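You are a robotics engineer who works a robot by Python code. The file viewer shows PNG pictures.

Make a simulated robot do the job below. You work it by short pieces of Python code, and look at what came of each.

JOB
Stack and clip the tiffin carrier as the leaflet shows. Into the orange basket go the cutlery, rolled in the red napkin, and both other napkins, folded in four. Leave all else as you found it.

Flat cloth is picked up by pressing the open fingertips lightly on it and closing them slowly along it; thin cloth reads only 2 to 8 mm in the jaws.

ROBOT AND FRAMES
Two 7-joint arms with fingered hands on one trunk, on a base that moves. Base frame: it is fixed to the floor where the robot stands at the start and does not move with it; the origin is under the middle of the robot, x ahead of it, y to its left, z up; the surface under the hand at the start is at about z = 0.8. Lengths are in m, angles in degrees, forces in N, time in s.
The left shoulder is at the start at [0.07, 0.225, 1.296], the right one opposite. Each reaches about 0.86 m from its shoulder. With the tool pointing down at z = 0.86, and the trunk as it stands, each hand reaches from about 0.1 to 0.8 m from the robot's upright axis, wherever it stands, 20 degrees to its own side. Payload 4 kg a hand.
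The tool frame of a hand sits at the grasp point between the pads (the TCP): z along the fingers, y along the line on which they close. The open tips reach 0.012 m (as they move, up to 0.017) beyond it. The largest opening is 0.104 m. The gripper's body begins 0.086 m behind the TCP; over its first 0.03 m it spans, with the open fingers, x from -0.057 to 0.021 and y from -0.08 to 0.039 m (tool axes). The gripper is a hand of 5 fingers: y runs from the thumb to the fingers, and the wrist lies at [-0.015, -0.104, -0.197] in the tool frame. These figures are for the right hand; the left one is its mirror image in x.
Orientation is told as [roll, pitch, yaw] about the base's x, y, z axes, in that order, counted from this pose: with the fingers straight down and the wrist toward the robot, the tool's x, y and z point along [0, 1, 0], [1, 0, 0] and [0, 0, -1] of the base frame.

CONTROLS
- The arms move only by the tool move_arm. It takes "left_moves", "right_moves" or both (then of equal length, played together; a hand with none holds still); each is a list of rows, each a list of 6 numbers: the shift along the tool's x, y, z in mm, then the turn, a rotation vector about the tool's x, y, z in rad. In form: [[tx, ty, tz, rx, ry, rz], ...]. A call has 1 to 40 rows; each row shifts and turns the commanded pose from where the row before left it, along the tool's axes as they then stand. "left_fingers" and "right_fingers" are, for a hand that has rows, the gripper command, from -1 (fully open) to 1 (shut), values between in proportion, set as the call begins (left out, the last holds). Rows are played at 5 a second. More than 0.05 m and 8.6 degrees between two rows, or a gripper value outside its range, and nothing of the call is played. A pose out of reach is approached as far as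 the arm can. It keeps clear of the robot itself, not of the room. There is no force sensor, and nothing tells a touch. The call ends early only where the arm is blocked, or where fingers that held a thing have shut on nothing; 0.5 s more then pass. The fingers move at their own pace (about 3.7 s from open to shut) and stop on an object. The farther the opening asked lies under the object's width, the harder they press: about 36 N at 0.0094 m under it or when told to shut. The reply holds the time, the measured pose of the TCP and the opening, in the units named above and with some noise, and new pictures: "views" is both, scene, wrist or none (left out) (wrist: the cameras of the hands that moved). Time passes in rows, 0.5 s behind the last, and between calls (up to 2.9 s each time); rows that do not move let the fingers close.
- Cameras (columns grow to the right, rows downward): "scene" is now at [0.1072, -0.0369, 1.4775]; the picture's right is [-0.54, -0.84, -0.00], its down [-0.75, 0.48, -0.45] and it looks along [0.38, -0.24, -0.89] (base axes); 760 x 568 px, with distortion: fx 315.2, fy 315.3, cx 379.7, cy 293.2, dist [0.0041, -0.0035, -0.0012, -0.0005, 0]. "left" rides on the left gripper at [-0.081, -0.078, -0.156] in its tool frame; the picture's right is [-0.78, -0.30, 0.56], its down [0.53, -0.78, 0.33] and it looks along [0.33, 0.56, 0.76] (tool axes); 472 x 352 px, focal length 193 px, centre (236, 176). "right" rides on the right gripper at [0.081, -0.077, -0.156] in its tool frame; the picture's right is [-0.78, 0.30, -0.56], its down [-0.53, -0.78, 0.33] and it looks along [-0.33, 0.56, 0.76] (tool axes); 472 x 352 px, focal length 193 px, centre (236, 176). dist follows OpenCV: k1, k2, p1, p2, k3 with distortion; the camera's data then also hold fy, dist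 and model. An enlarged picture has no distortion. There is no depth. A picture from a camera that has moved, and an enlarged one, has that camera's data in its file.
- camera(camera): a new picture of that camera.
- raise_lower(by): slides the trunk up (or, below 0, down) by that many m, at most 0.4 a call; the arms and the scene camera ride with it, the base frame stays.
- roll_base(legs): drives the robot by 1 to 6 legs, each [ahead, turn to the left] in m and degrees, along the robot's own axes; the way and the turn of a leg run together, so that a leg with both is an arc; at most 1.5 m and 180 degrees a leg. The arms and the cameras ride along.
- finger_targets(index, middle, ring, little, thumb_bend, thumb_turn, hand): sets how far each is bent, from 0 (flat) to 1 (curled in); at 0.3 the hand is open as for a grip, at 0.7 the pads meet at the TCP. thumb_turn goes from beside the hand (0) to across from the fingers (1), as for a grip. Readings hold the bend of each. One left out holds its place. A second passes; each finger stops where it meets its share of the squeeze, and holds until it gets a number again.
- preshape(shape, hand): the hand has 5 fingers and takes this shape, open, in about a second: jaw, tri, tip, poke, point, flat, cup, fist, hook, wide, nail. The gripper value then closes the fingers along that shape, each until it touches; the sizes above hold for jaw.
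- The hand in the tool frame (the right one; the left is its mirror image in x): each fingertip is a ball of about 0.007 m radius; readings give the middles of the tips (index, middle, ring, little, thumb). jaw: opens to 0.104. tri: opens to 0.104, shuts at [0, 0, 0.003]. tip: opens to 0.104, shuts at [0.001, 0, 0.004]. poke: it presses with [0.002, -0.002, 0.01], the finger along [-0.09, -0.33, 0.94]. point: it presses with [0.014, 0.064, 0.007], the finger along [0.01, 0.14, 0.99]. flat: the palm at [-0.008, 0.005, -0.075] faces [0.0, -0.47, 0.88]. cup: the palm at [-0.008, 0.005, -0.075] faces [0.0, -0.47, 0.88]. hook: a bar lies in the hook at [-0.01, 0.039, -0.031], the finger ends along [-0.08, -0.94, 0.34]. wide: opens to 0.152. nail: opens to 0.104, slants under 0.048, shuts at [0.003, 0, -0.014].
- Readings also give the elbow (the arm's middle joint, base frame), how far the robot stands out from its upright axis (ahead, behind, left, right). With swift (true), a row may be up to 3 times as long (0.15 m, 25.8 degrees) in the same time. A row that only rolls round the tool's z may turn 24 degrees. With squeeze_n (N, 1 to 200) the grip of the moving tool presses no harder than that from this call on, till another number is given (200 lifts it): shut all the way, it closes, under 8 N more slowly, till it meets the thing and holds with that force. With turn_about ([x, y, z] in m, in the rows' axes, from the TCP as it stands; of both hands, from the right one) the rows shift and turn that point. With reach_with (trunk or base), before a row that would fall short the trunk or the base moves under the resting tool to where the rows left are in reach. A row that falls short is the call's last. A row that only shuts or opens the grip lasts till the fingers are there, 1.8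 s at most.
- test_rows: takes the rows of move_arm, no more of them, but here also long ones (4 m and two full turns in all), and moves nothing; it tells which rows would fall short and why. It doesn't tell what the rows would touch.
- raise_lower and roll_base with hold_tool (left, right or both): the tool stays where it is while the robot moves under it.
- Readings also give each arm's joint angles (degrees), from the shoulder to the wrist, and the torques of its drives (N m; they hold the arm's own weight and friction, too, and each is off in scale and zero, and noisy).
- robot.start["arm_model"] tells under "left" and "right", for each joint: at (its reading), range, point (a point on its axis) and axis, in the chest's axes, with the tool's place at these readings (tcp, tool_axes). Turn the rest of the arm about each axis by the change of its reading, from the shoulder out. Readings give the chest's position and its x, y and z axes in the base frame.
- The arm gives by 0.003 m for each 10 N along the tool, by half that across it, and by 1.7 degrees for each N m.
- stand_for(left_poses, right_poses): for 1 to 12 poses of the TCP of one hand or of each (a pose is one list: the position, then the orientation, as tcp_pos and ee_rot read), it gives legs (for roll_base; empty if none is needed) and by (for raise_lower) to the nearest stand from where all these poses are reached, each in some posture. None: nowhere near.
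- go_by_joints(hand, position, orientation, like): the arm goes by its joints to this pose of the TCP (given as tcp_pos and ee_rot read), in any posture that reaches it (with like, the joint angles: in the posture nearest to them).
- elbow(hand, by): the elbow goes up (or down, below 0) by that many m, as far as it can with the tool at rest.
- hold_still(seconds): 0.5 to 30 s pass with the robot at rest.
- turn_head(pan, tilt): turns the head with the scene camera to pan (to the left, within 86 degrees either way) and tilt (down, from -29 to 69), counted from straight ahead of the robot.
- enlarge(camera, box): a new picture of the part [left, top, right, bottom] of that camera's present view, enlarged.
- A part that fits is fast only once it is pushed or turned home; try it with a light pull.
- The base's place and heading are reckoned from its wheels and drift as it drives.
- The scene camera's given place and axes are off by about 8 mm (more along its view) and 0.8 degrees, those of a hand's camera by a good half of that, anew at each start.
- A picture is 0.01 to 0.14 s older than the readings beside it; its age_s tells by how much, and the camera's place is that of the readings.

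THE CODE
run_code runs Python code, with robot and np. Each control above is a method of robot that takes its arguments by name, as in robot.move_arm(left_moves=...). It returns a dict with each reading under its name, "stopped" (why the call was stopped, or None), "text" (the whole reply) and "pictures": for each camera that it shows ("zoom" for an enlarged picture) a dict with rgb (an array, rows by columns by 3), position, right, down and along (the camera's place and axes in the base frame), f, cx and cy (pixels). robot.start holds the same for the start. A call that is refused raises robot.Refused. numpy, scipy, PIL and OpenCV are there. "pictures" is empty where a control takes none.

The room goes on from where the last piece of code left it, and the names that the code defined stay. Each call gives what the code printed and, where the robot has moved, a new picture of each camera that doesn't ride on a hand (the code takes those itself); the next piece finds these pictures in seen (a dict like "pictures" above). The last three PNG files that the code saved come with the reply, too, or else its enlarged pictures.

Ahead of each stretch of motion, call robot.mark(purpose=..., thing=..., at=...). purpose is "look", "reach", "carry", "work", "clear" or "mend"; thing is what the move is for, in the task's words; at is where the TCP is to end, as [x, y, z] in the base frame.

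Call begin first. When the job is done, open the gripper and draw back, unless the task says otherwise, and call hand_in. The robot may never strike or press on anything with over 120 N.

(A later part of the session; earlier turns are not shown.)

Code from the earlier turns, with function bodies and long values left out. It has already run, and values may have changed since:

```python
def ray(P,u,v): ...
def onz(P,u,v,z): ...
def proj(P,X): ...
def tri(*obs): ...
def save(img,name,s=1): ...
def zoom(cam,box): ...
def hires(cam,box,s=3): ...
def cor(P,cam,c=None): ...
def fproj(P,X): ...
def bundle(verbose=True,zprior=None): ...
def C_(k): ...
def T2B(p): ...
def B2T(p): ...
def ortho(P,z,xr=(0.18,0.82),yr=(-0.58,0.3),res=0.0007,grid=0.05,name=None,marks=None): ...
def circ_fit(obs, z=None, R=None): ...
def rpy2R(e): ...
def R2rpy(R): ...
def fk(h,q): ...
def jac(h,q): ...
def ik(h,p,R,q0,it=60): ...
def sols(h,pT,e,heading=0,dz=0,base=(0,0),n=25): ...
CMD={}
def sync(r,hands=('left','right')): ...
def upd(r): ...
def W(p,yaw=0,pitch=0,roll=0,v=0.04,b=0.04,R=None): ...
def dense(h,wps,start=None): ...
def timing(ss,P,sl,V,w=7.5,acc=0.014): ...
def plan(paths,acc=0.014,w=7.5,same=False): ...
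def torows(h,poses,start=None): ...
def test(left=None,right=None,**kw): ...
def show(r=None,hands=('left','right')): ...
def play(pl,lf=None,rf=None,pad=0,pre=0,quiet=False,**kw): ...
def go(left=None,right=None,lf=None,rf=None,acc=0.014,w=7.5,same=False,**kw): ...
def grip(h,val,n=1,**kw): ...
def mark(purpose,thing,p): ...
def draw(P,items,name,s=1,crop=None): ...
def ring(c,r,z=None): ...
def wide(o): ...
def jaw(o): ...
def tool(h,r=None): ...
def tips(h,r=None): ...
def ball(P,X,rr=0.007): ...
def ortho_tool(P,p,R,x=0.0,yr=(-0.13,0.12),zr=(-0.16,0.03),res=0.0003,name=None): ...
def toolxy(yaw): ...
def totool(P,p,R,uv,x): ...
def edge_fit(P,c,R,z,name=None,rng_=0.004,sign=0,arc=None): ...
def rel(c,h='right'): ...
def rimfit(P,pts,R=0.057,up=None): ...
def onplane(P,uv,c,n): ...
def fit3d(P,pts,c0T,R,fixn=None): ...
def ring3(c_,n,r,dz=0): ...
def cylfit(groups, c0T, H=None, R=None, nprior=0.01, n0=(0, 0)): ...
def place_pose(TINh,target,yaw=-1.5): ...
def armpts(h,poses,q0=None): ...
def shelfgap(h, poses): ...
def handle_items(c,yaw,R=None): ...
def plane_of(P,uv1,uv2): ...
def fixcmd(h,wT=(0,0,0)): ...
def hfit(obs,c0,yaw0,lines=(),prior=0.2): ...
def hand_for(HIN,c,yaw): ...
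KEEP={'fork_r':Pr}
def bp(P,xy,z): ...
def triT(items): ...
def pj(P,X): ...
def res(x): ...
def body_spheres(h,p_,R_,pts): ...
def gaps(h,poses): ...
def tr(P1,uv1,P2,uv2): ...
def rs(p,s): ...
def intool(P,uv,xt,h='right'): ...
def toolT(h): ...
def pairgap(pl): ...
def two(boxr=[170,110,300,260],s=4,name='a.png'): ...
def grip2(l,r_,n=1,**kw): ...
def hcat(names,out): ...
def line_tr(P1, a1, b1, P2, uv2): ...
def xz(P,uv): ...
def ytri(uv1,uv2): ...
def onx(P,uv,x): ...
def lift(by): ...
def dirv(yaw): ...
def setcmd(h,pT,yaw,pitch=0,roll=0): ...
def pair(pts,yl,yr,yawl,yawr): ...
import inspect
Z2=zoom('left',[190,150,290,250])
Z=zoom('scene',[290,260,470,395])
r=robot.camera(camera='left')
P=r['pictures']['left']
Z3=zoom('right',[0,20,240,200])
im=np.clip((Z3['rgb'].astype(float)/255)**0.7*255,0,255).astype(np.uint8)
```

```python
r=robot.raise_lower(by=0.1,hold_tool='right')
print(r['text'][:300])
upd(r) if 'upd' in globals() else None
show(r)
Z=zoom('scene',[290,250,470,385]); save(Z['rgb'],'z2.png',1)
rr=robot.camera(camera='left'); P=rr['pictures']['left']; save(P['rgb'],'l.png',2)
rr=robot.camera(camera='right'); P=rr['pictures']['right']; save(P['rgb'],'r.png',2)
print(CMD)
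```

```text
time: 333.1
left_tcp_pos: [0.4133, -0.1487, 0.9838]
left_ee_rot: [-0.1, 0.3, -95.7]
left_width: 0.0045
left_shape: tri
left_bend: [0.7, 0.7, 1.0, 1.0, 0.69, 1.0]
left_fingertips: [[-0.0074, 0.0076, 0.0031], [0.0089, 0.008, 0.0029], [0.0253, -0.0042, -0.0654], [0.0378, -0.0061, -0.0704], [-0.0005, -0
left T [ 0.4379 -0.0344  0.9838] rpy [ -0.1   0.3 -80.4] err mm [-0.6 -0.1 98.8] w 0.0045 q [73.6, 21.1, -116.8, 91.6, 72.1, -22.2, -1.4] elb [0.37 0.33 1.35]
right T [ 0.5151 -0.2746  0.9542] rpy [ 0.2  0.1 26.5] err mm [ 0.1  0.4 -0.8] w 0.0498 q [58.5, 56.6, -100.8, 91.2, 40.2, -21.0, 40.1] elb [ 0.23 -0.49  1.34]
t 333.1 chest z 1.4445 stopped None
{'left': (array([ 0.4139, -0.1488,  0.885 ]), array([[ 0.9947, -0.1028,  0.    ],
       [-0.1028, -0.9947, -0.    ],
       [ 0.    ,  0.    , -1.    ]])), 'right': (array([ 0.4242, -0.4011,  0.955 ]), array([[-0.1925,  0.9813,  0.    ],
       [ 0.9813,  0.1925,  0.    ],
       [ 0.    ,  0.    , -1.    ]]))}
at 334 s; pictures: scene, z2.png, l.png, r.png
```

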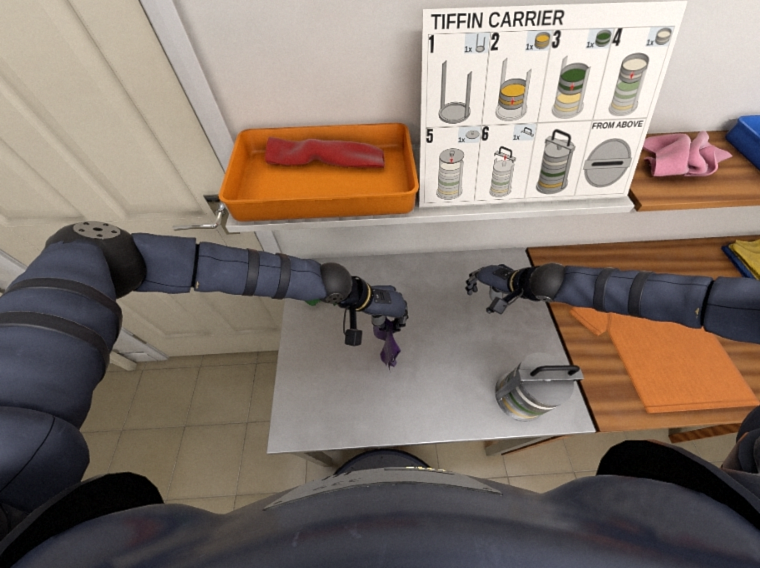

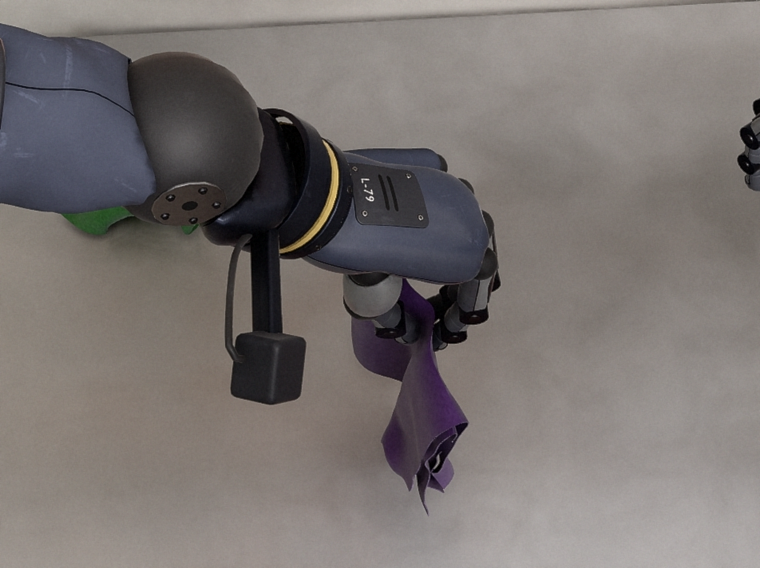

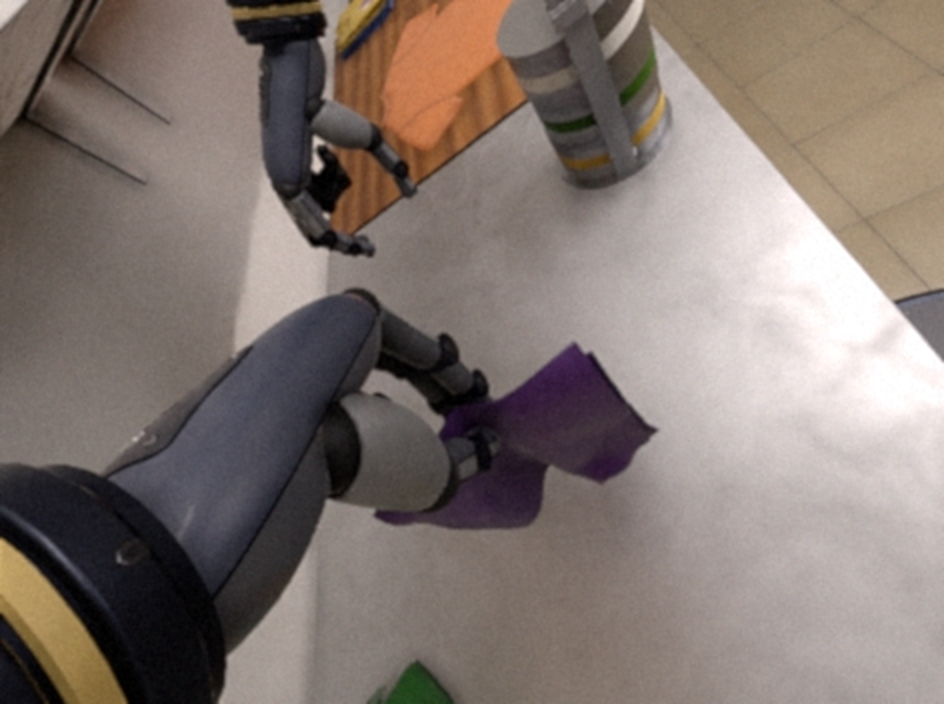

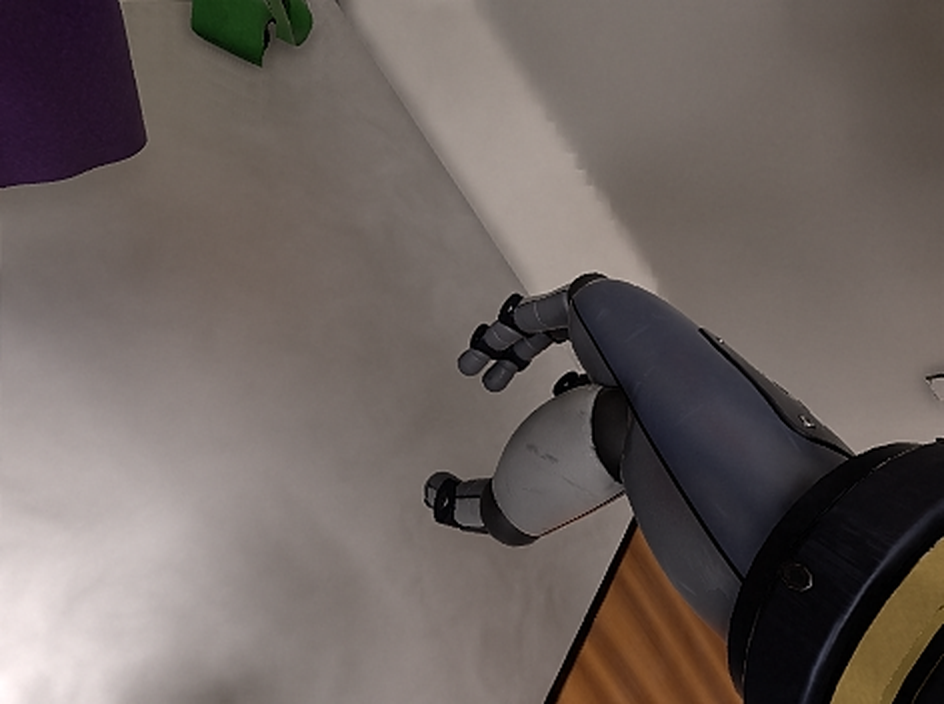

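```python
CMD['left']=(CMD['left'][0]+np.array([0,0,0.0993]),CMD['left'][1])
Zb=cor(hires('scene',[205,105,435,245],2),'scene')
save(Zb['rgb'],'zb.png',1)
print(Zb['rgb'].shape)
ortho(Zb,1.206,xr=(0.54,0.84),yr=(-0.14,0.32),res=0.0005,grid=0.02,name='o1.png')
ortho(Zb,1.253,xr=(0.54,0.84),yr=(-0.14,0.32),res=0.0005,grid=0.02,name='o2.png')
```

```text
(280, 460, 3)
at 334 s; pictures: zb.png, o1.png, o2.png
```

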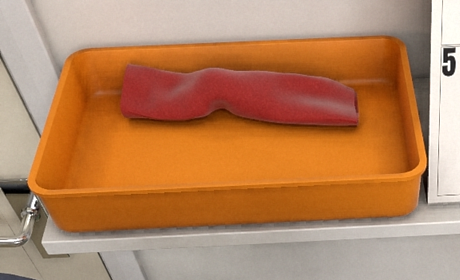

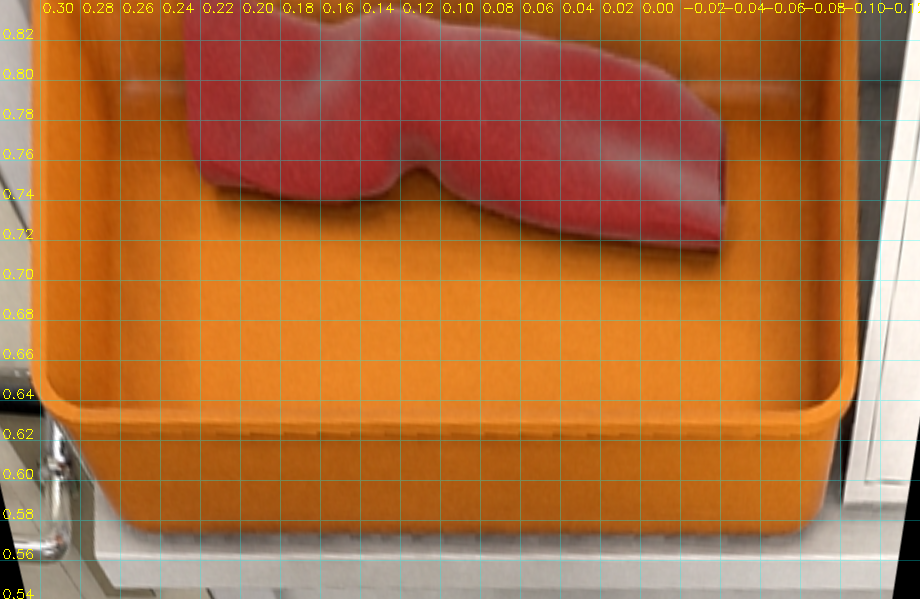

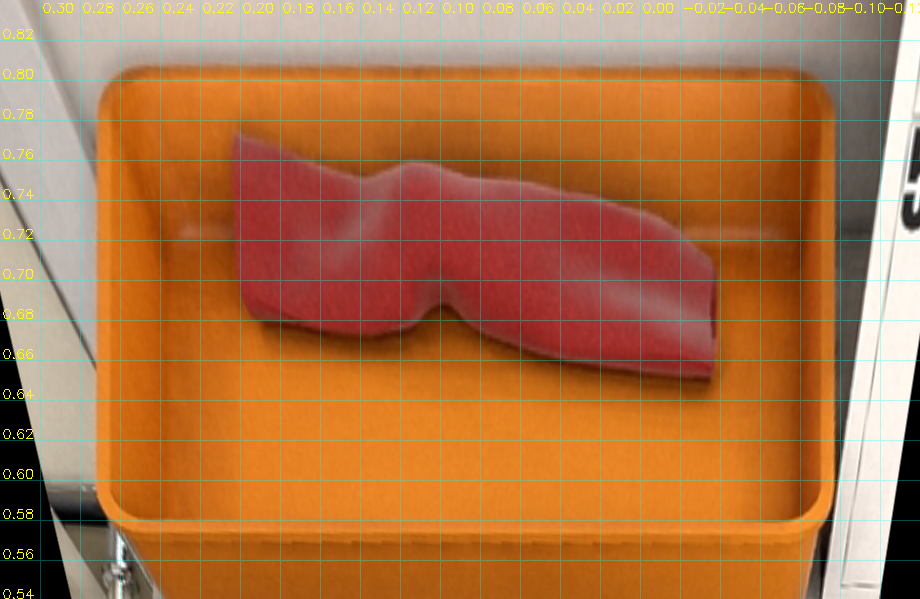

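```python
pathA=[W((0.445,0.06,1.20),-85,0,0,v=0.04,b=0.08),W((0.47,0.19,1.415),-90,0,0,v=0.04,b=0.08),W((0.657,0.222,1.41),-90,0,0,v=0.035,b=0.03),W((0.657,0.225,1.345),-90,0,0,v=0.025)]
pathB=[W((0.657,0.215,1.305),-90,4,0,v=0.015,b=0.03),W((0.657,0.175,1.26),-90,12,0,v=0.015,b=0.03),W((0.657,0.125,1.224),-90,22,0,v=0.015)]
t=test(left=pathA); print(t['text'][:700])
t=test(left=pathA+pathB); print(t['text'][:700])
```

```text
22 rows: every row is in reach
left fingertips at the last pose, as now bent (base frame): [[0.682, 0.038, 1.343], [0.699, 0.033, 1.343], [0.717, 0.041, 1.411], [0.729, 0.039, 1.416], [0.694, 0.049, 1.344]]
every row is in reach
left fingertips at the last pose, as now bent (base frame): [[0.682, 0.038, 1.343], [0.699, 0.033, 1.343], [0.717, 0.041, 1.411], [0.729, 0.039, 1.416], [0.694, 0.049, 1.344]]
33 rows: every row is in reach
left fingertips at the last pose, as now bent (base frame): [[0.657, -0.057, 1.219], [0.673, -0.061, 1.219], [0.685, -0.079, 1.286], [0.696, -0.083, 1.292], [0.668, -0.047, 1.225]]
every row is in reach
left fingertips at the last pose, as now bent (base frame): [[0.657, -0.057, 1.219], [0.673, -0.061, 1.219], [0.685, -0.079, 1.286], [0.696, -0.083, 1.292], [0.668, -0.047, 1.225]]
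at 334 s; pictures: scene
```

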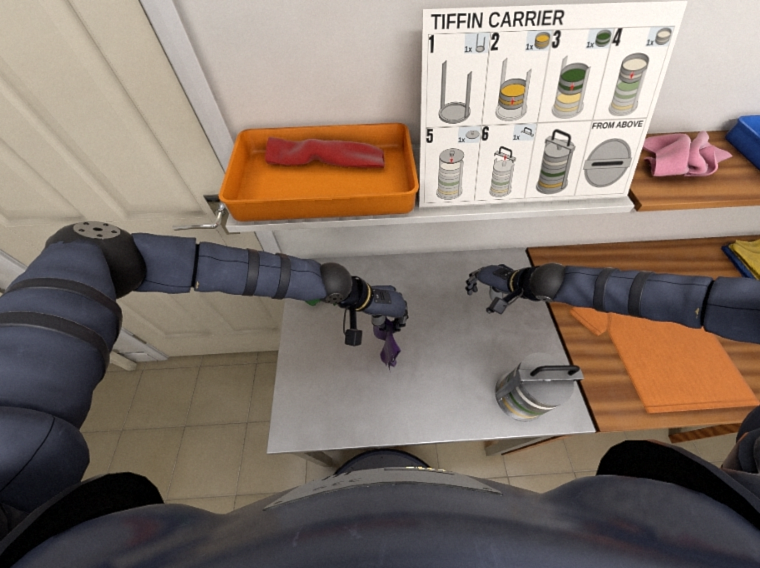

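```python
pathA=[W((0.445,0.06,1.20),-85,0,0,v=0.04,b=0.08),W((0.465,0.19,1.42),-90,0,0,v=0.036,b=0.06),W((0.64,0.212,1.415),-90,0,0,v=0.03,b=0.02),W((0.657,0.215,1.385),-90,0,0,v=0.02)]
r=go(left=pathA)
Z=cor(zoom('scene',[170,20,390,230]),'scene'); save(Z['rgb'],'z2.png',1)
rr=robot.camera(camera='left'); Pl=cor(rr['pictures']['left'],'left'); save(Pl['rgb'],'l.png',2)
```

```text
left T [0.6569 0.2141 1.3851] rpy [  0.1   0.1 -90. ] err mm [-0.1 -0.9  0.1] w 0.0045 q [103.6, 25.8, -92.3, 34.8, 130.4, -94.0, -75.3] elb [0.37 0.35 1.52]
t 339.4 chest z 1.4452 stopped None
at 340 s; pictures: scene, z2.png, l.png
```

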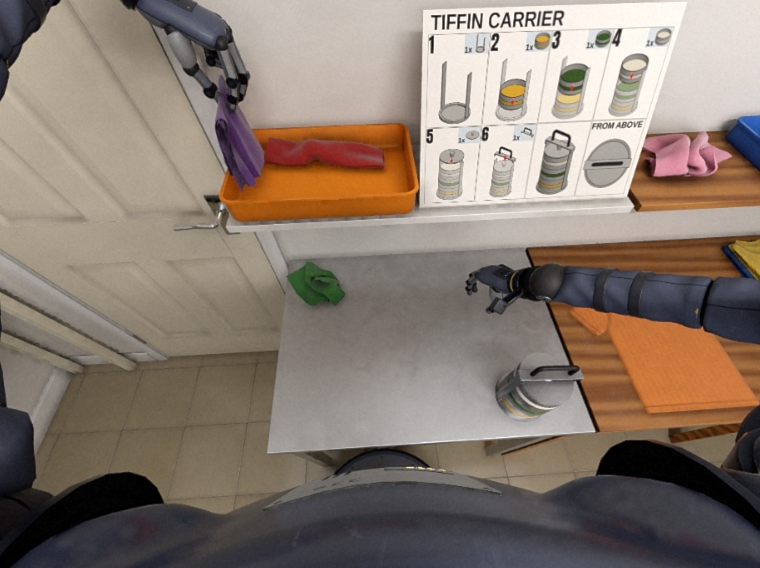

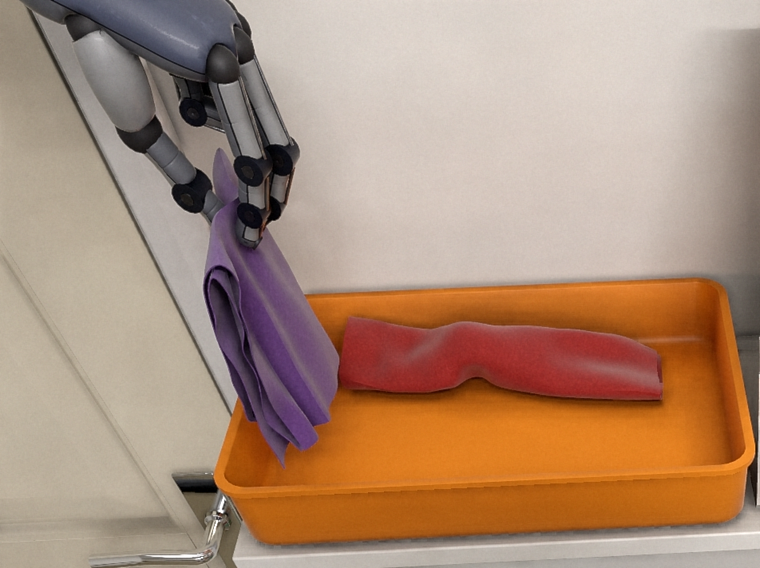

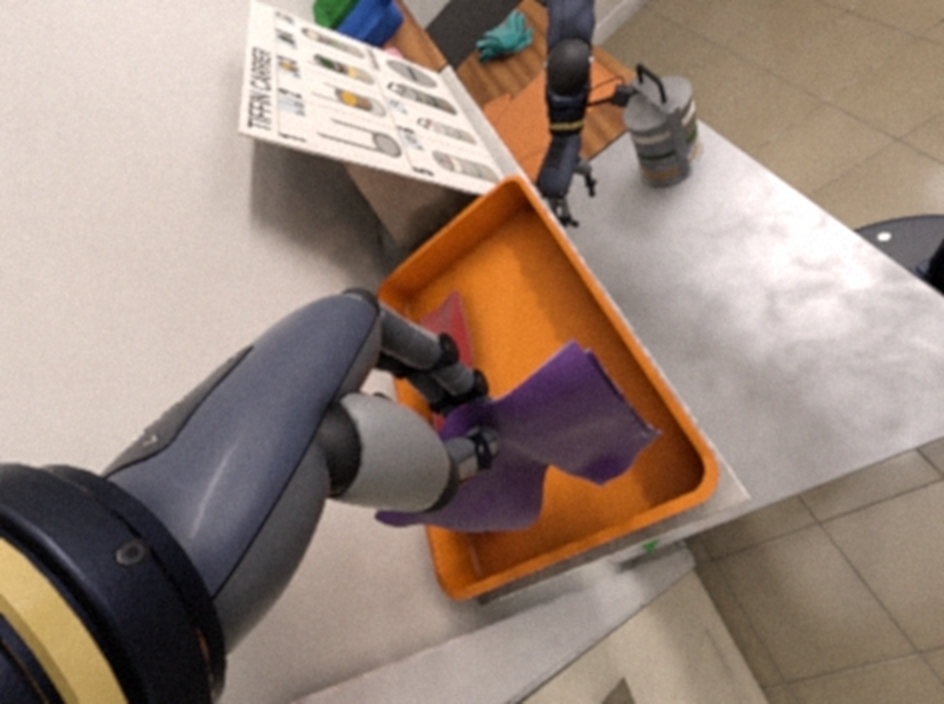

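```python
print(tr(Z,(283,467),Pl,(330,216.5)))
print(tr(Z,(206,280),Pl,(287,172)))
print(tr(Z,(220,149),Pl,(188,257)))
print(tr(Z,(339,375),Pl,(267,262)))
Z3=cor(zoom('left',[170,140,370,290]),'left'); save(np.clip((Z3['rgb'].astype(float)/255)**0.7*255,0,255).astype(np.uint8),'z3.png',2)
Z4=cor(zoom('scene',[190,70,290,200]),'scene'); save(np.clip((Z4['rgb'].astype(float)/255)**0.8*255,0,255).astype(np.uint8),'z4.png',1.5)
```

```text
(array([0.5957, 0.2235, 1.2558]), np.float64(1.9))
(array([0.5935, 0.2111, 1.3901]), np.float64(14.6))
(array([0.7208, 0.2309, 1.3964]), np.float64(3.3))
(array([0.7313, 0.2247, 1.2215]), np.float64(25.1))
at 340 s; pictures: z3.png, z4.png
```

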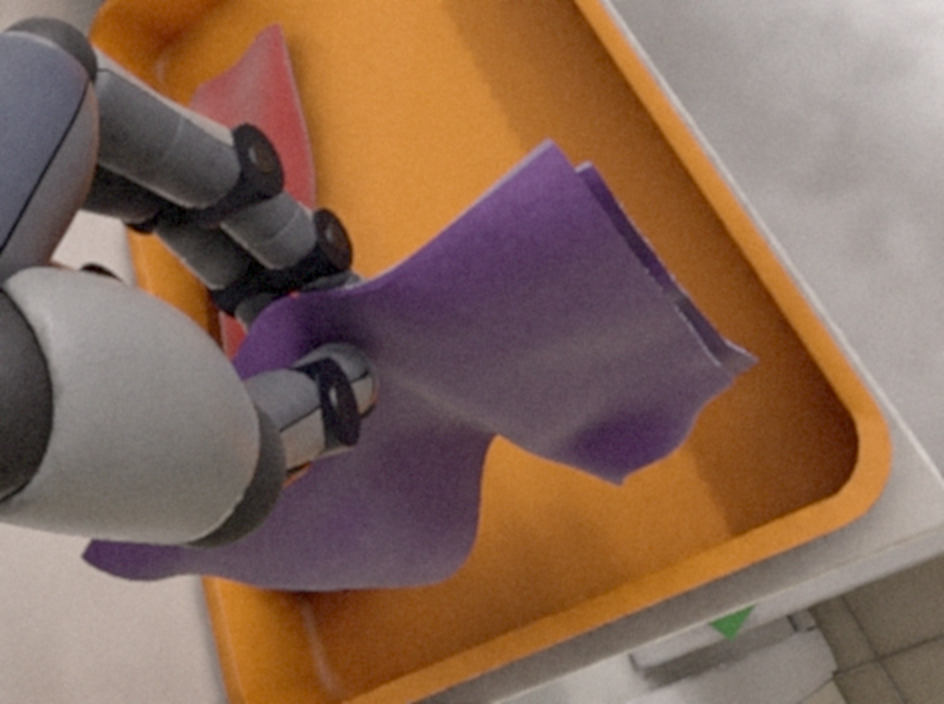

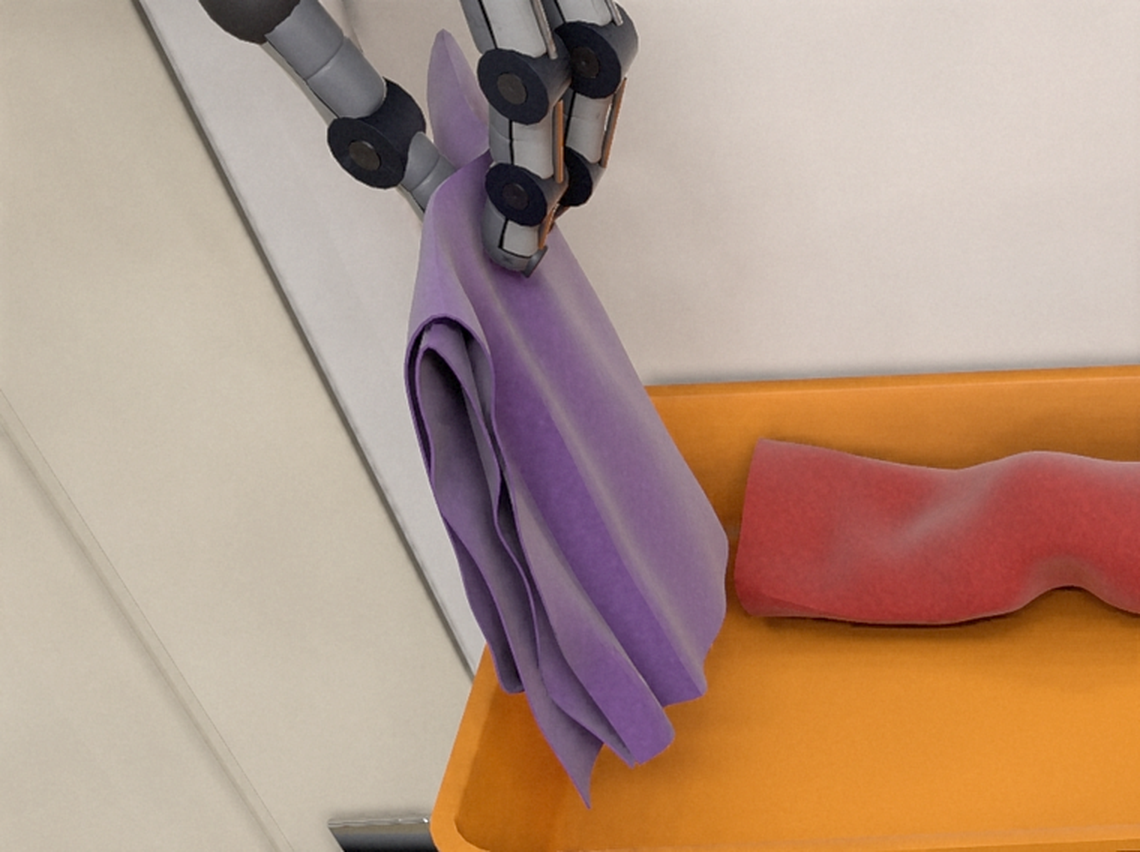

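```python
pathB=[W((0.659,0.226,1.335),-90,0,0,v=0.018,b=0.012),W((0.659,0.166,1.295),-90,8,0,v=0.014,b=0.03),W((0.659,0.125,1.255),-90,16,0,v=0.014,b=0.02),W((0.659,0.110,1.227),-90,22,0,v=0.012)]
t=test(left=pathB); print(t['text'][:60])
r=go(left=pathB)
Z=cor(zoom('scene',[205,80,385,230]),'scene'); save(Z['rgb'],'z2.png',1)
rr=robot.camera(camera='left'); Pl=cor(rr['pictures']['left'],'left'); save(Pl['rgb'],'l.png',2)
```

```text
16 rows: every row is in reach
left fingertips at the last pose, as now bent (base frame): [[0.655, -0.073, 1.222], [0.671, -0.077, 1.222], [0.683, -0.095, 1.289], [0.694, -0.098, 1.295], [0.666, -0.063, 1.228]]
every row is in reach
left fingertips at the last pose, as n
left T [0.6589 0.1085 1.2277] rpy [  0.2  21.9 -89.9] err mm [-0.1 -1.5  0.7] w 0.0045 q [95.8, 12.1, -104.6, 43.8, 116.8, -77.3, -61.5] elb [0.4  0.27 1.47]
t 343.4 chest z 1.4443 stopped None
at 343 s; pictures: scene, z2.png, l.png
```

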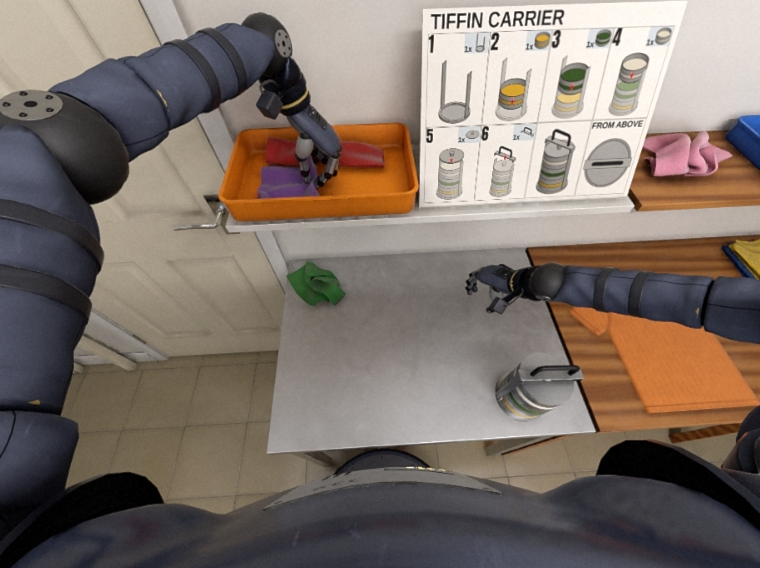

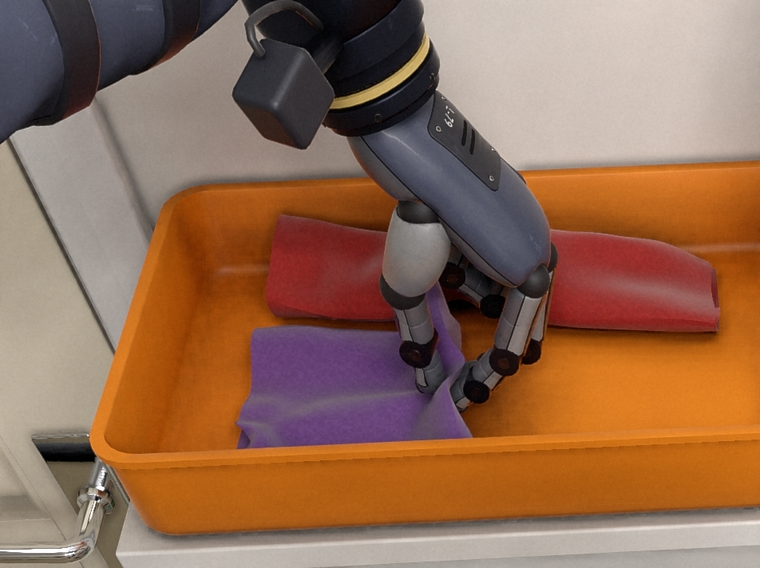

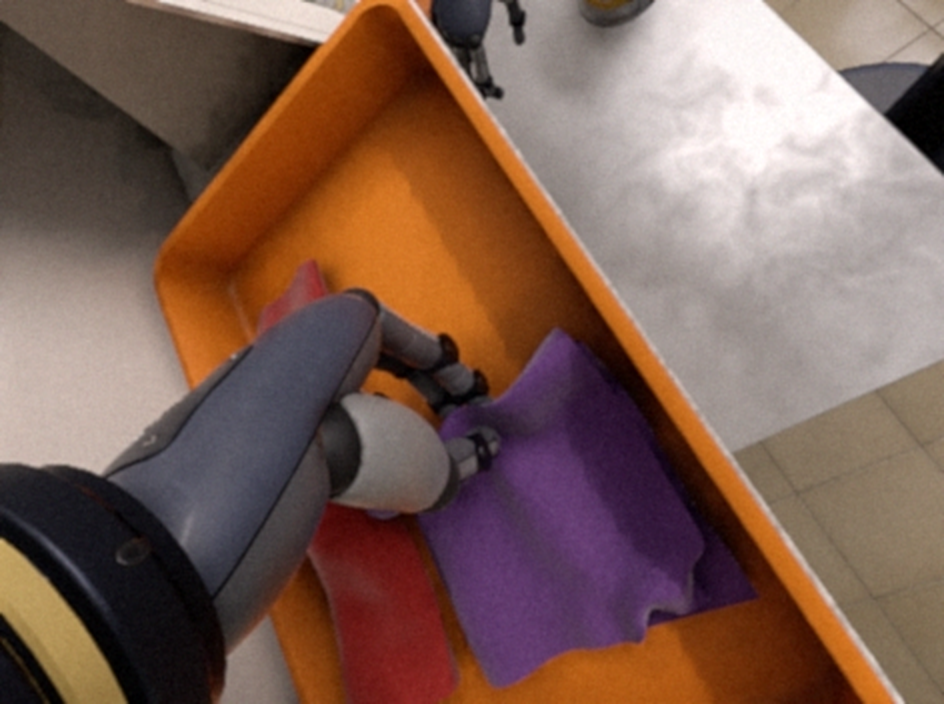

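```python
mark('clear','purple napkin',(0.659,0.09,1.235))
r=go(left=[W((0.659,0.090,1.235),-90,22,0,v=0.004)],lf=jaw(0.042))
Z=cor(zoom('scene',[235,120,355,210]),'scene'); save(Z['rgb'],'z2.png',1)
rr=robot.camera(camera='left'); Pl=cor(rr['pictures']['left'],'left'); save(Pl['rgb'],'l.png',2)
```

```text
left T [0.6589 0.089  1.2351] rpy [  0.2  21.8 -89.9] err mm [-0.1 -1.   0.1] w 0.042 q [96.0, 9.5, -103.7, 41.8, 116.6, -78.1, -60.4] elb [0.4  0.26 1.47]
t 344.8 chest z 1.4442 stopped None
at 345 s; pictures: scene, z2.png, l.png
```

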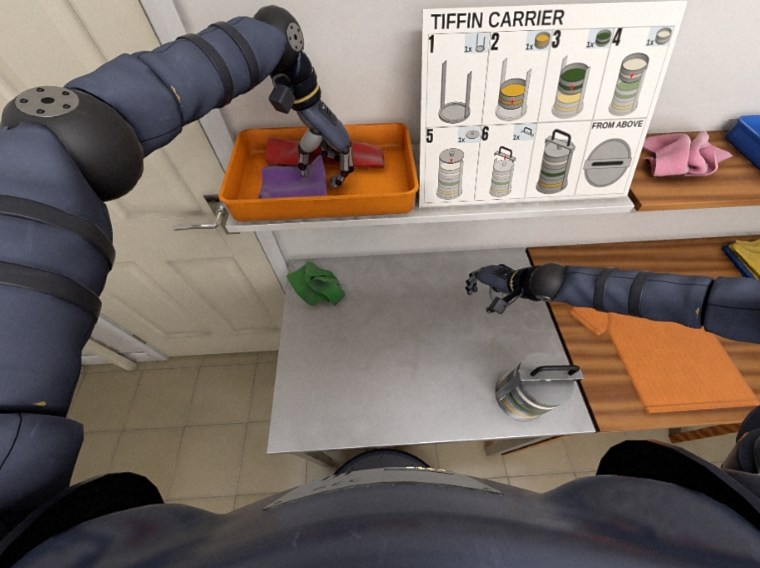

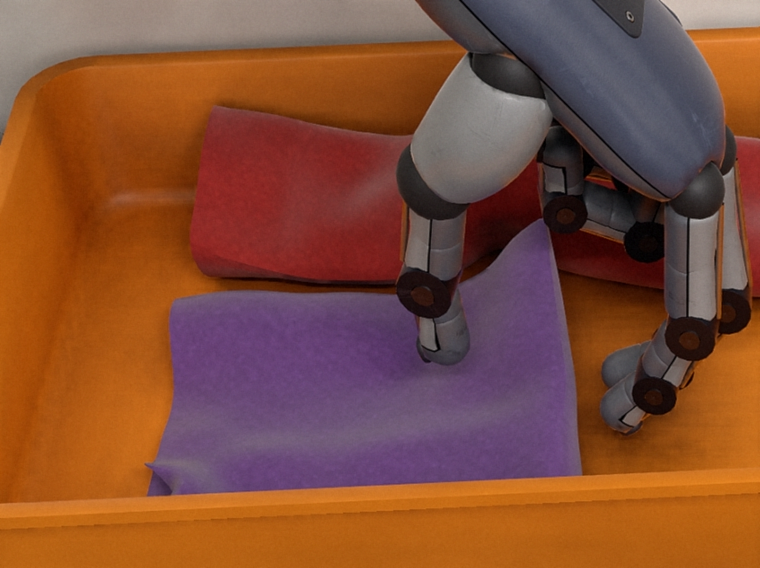

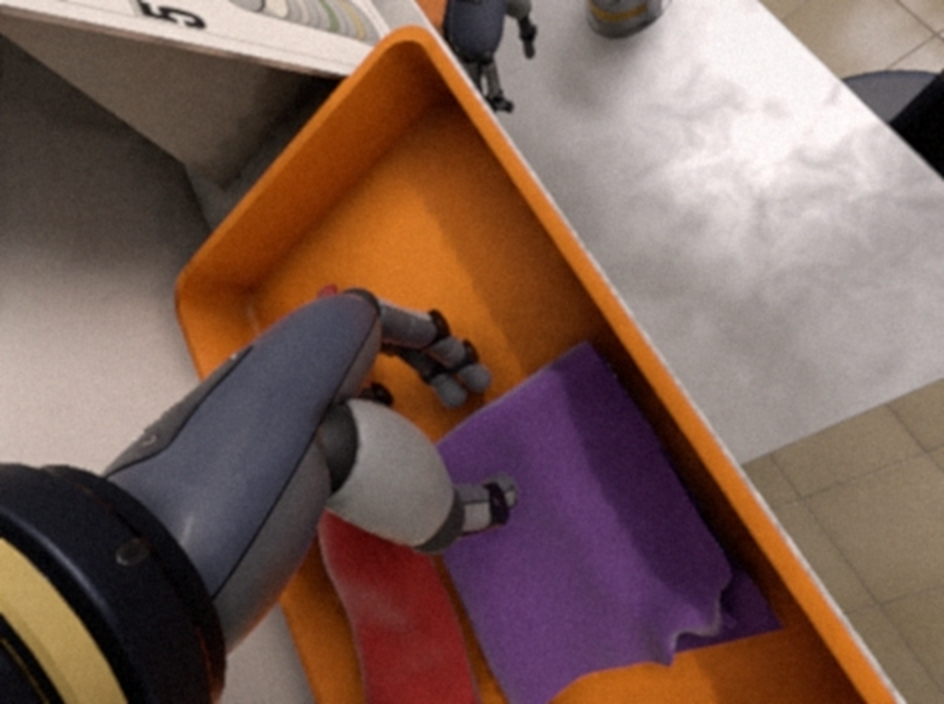

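```python
r=go(left=[W((0.662,0.10,1.27),-90,18,0,v=0.02,b=0.02),W((0.675,0.135,1.30),-90,8,0,v=0.025)])
Z=cor(zoom('scene',[235,120,355,210]),'scene'); save(Z['rgb'],'z2.png',1)
rr=robot.camera(camera='left'); Pl=cor(rr['pictures']['left'],'left'); save(Pl['rgb'],'l.png',2)
ortho(Pl,1.212,xr=(0.56,0.80),yr=(0.02,0.28),res=0.0004,grid=0.02,name='o1.png')
```

```text
left T [0.6749 0.1345 1.3004] rpy [  0.    8.1 -90.1] err mm [-0.1 -0.5  0.4] w 0.042 q [98.1, 15.9, -96.7, 35.1, 125.5, -84.2, -71.3] elb [0.39 0.29 1.49]
t 346.5 chest z 1.4443 stopped None
at 346 s; pictures: scene, z2.png, l.png, o1.png
```

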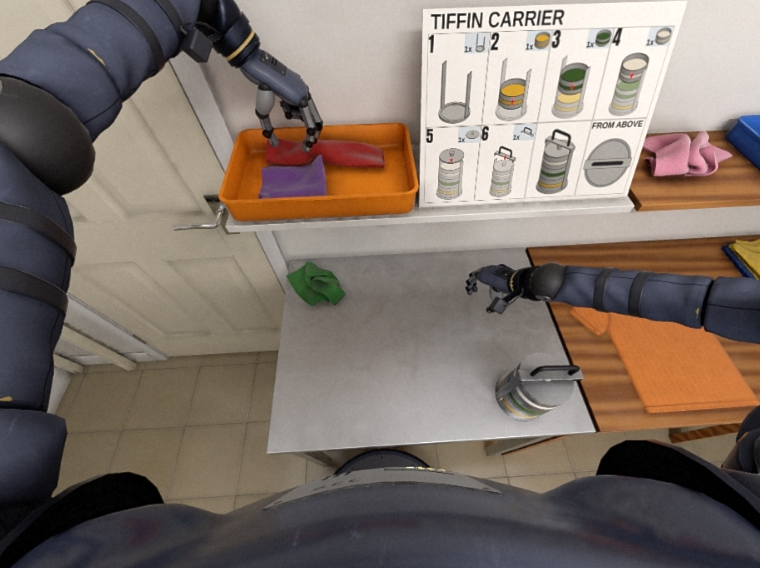

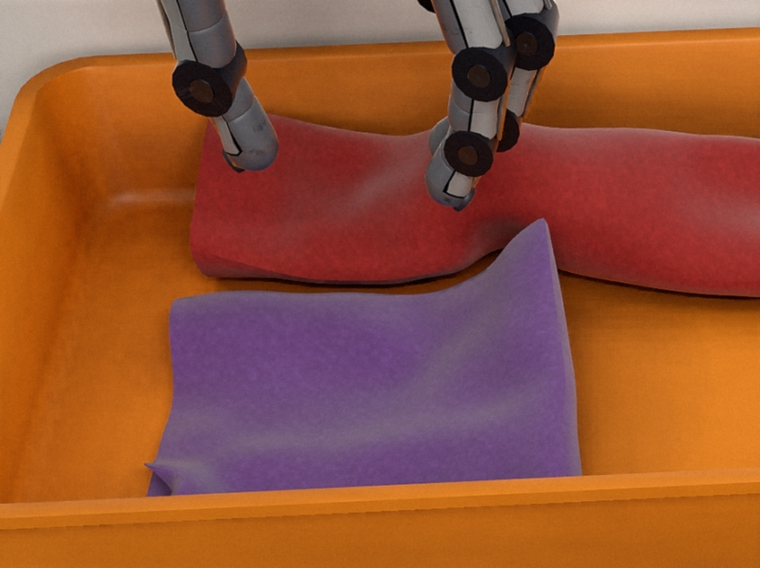

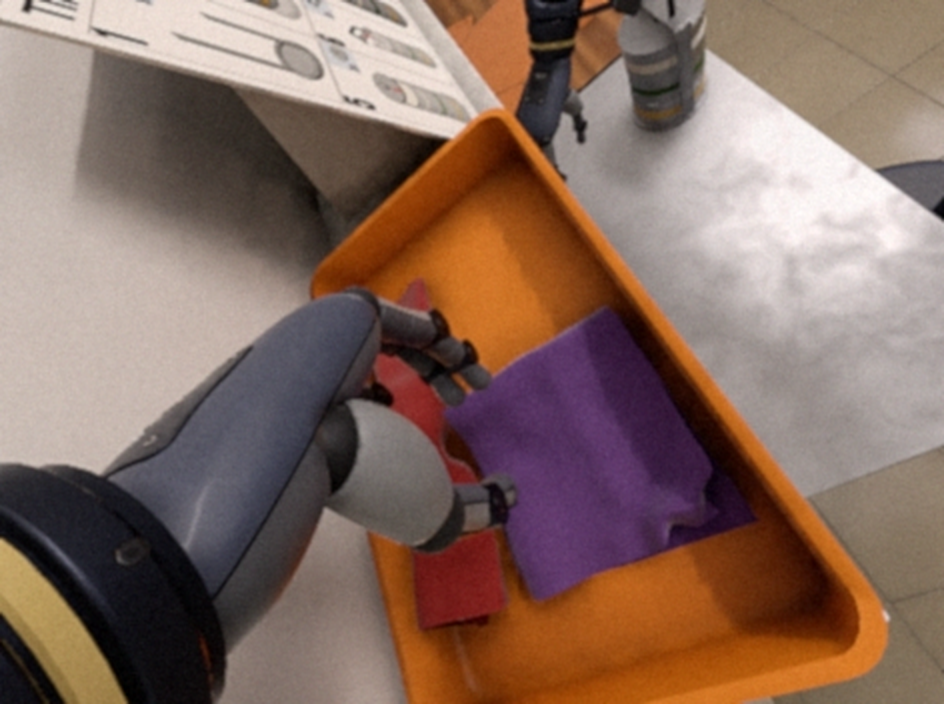

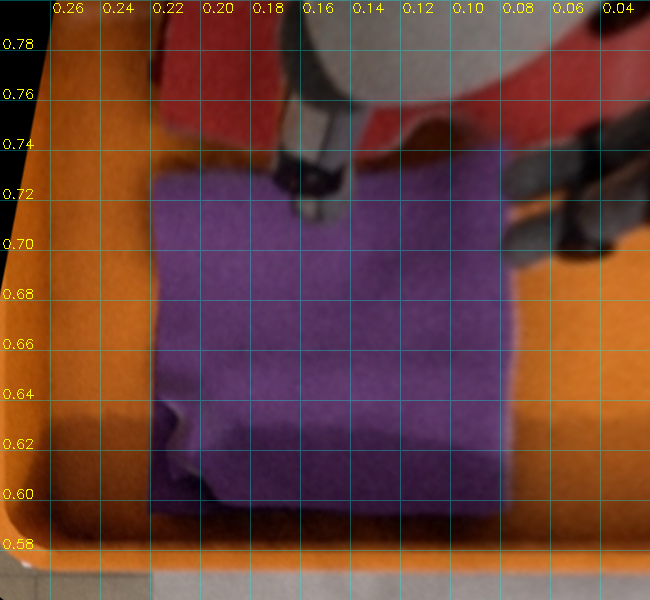

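```python
Z3=cor(zoom('left',[190,150,390,300]),'left'); save(np.clip((Z3['rgb'].astype(float)/255)**0.7*255,0,255).astype(np.uint8),'z3.png',2)
print(tr(Z,(543,219),Pl,(223,205)))
print(tr(Z,(174,300),Pl,(270,300)))
print(tr(Z,(146,464),Pl,(333,272)))
KEEP['Zpb']=Z; KEEP['Plpb']=Pl
```

```text
(array([0.7231, 0.0909, 1.2394]), np.float64(2.3))
(array([0.724 , 0.2204, 1.2145]), np.float64(2.6))
(array([0.6398, 0.2173, 1.2153]), np.float64(2.9))
at 346 s; pictures: z3.png
```

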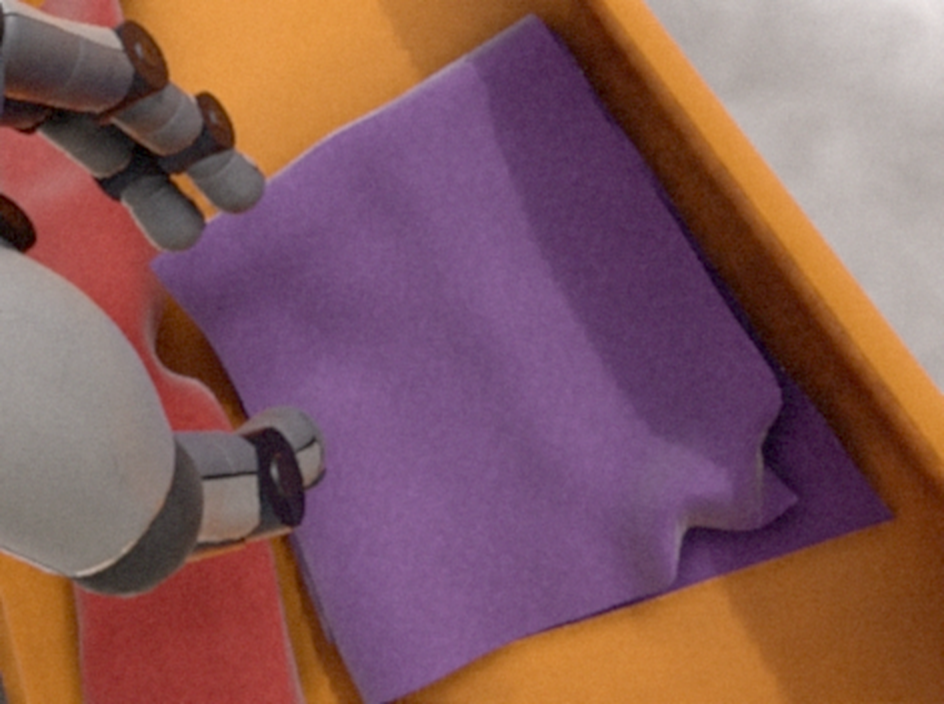

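```python
mark('work','purple napkin',(0.707,0.125,1.226))
r=go(left=[W((0.707,0.127,1.265),-90,8,0,v=0.02,b=0.015),W((0.707,0.124,1.226),-90,8,0,v=0.008)],pad=1)
print([np.round(B2T(t),4) for t in tips('left')])
Z=cor(zoom('scene',[235,120,355,210]),'scene'); save(Z['rgb'],'z2.png',1)
rr=robot.camera(camera='left'); Pl=cor(rr['pictures']['left'],'left'); save(Pl['rgb'],'l.png',2)
```

```text
left T [0.6956 0.1282 1.2764] rpy [  0.    8.2 -90.1] err mm [-11.4   4.2  50.4] w 0.042 q [94.2, 2.2, -95.7, 7.9, 124.7, -90.1, -83.3] elb [0.4  0.22 1.47]
t 348.2 chest z 1.4443 stopped None
[array([0.6864, 0.1016, 1.2686]), array([0.703 , 0.1007, 1.2684]), array([0.7199, 0.1273, 1.3316]), array([0.7324, 0.1268, 1.3396]), array([0.6952, 0.1572, 1.2775])]
at 348 s; pictures: scene, z2.png, l.png
```

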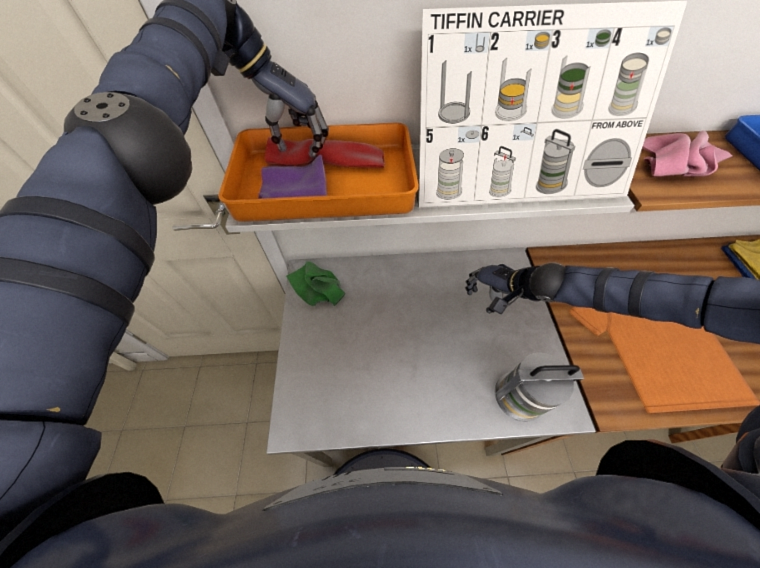

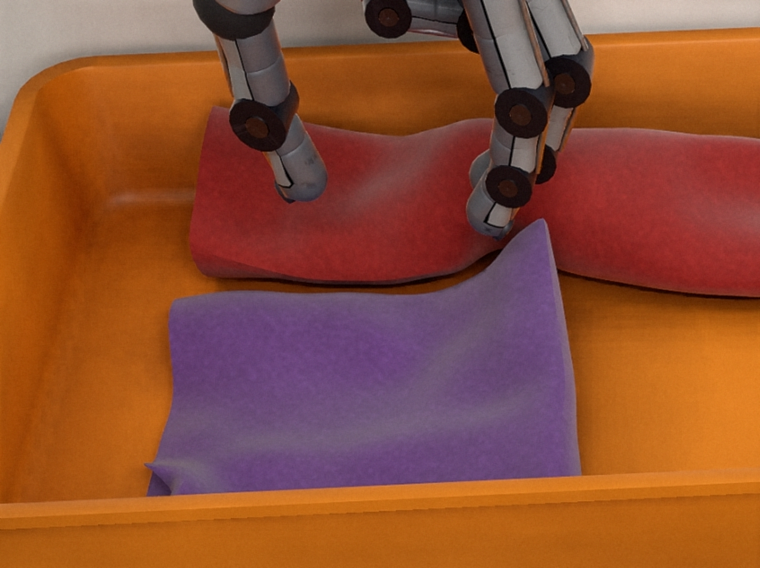

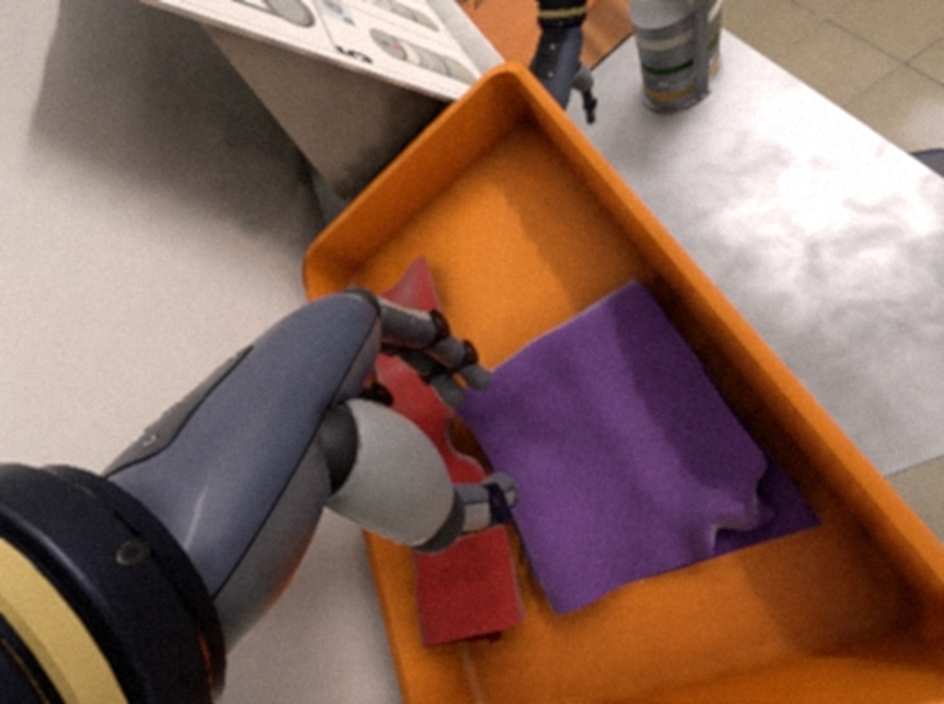

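```python
t=robot.test_rows(left_moves=[[0,0,0,0,0,0]]); print(t['text'][:300])
print(np.round(tips('left'),4))
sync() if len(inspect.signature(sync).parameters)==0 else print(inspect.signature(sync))
print(CMD['left'])
for roll in (15,-15):
    w_=W((0.705,0.124,1.228),-90,8,roll)
    print(roll, w_)
```

```text
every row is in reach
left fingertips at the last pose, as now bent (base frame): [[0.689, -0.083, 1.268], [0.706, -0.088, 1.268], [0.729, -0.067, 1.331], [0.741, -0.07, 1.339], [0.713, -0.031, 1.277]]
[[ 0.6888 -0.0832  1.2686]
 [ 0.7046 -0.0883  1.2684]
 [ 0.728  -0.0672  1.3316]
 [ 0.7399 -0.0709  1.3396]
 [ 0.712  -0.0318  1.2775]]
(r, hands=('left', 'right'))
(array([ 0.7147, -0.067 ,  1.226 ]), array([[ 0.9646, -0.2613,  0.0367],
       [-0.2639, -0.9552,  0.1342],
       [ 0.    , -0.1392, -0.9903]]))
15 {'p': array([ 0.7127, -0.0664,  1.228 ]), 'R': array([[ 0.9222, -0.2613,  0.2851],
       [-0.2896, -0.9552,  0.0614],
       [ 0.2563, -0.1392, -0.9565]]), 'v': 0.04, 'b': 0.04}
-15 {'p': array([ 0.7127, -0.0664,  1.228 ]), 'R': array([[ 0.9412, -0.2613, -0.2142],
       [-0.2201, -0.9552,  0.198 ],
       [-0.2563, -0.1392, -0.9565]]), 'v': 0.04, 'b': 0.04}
at 348 s; pictures: scene
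```

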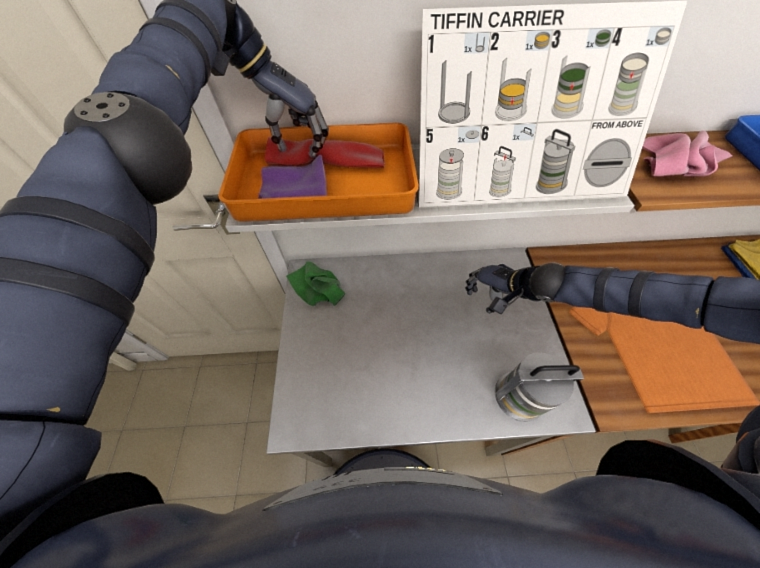

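```python
setcmd('left',(0.6957,0.1283,1.276),-90.1,8.1,0)
pp=[W((0.704,0.126,1.258),-90,8,12,v=0.012,b=0.01),W((0.707,0.124,1.227),-90,8,12,v=0.008)]
t=test(left=pp); print(t['text'][:260])
if 'every row is in reach' in t['text']:
    r=go(left=pp,pad=1)
    print([np.round(B2T(t),4) for t in tips('left')])
    Z=cor(zoom('scene',[235,120,355,210]),'scene'); save(Z['rgb'],'z2.png',1)
    rr=robot.camera(camera='left'); Pl=cor(rr['pictures']['left'],'left'); save(Pl['rgb'],'l.png',2)
```

```text
7 rows: every row is in reach
left fingertips at the last pose, as now bent (base frame): [[0.7, -0.091, 1.217], [0.716, -0.096, 1.221], [0.727, -0.071, 1.286], [0.737, -0.074, 1.296], [0.723, -0.039, 1.228]]
every row is in reach
left fingertips at the last pose, as now bent (base frame): [[0.7, -0.091, 1.217], [0.716, -0.096, 1.221], [0.727, -0.071, 1.286], [0.737, -0.074, 1.296], [0.723, -0.039, 1.228]]
left T [0.7075 0.1243 1.2268] rpy [ 12.1   8.  -89.7] err mm [ 0.5  0.3 -0.2] w 0.042 q [92.3, 18.8, -98.7, 43.3, 121.5, -65.6, -76.1] elb [0.39 0.31 1.45]
t 350.8 chest z 1.4447 stopped None
[array([0.6994, 0.0978, 1.2173]), array([0.7157, 0.0966, 1.2205]), array([0.7198, 0.1231, 1.2859]), array([0.7303, 0.1224, 1.2962]), array([0.7075, 0.1533, 1.2277])]
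at 351 s; pictures: scene, z2.png, l.png
```

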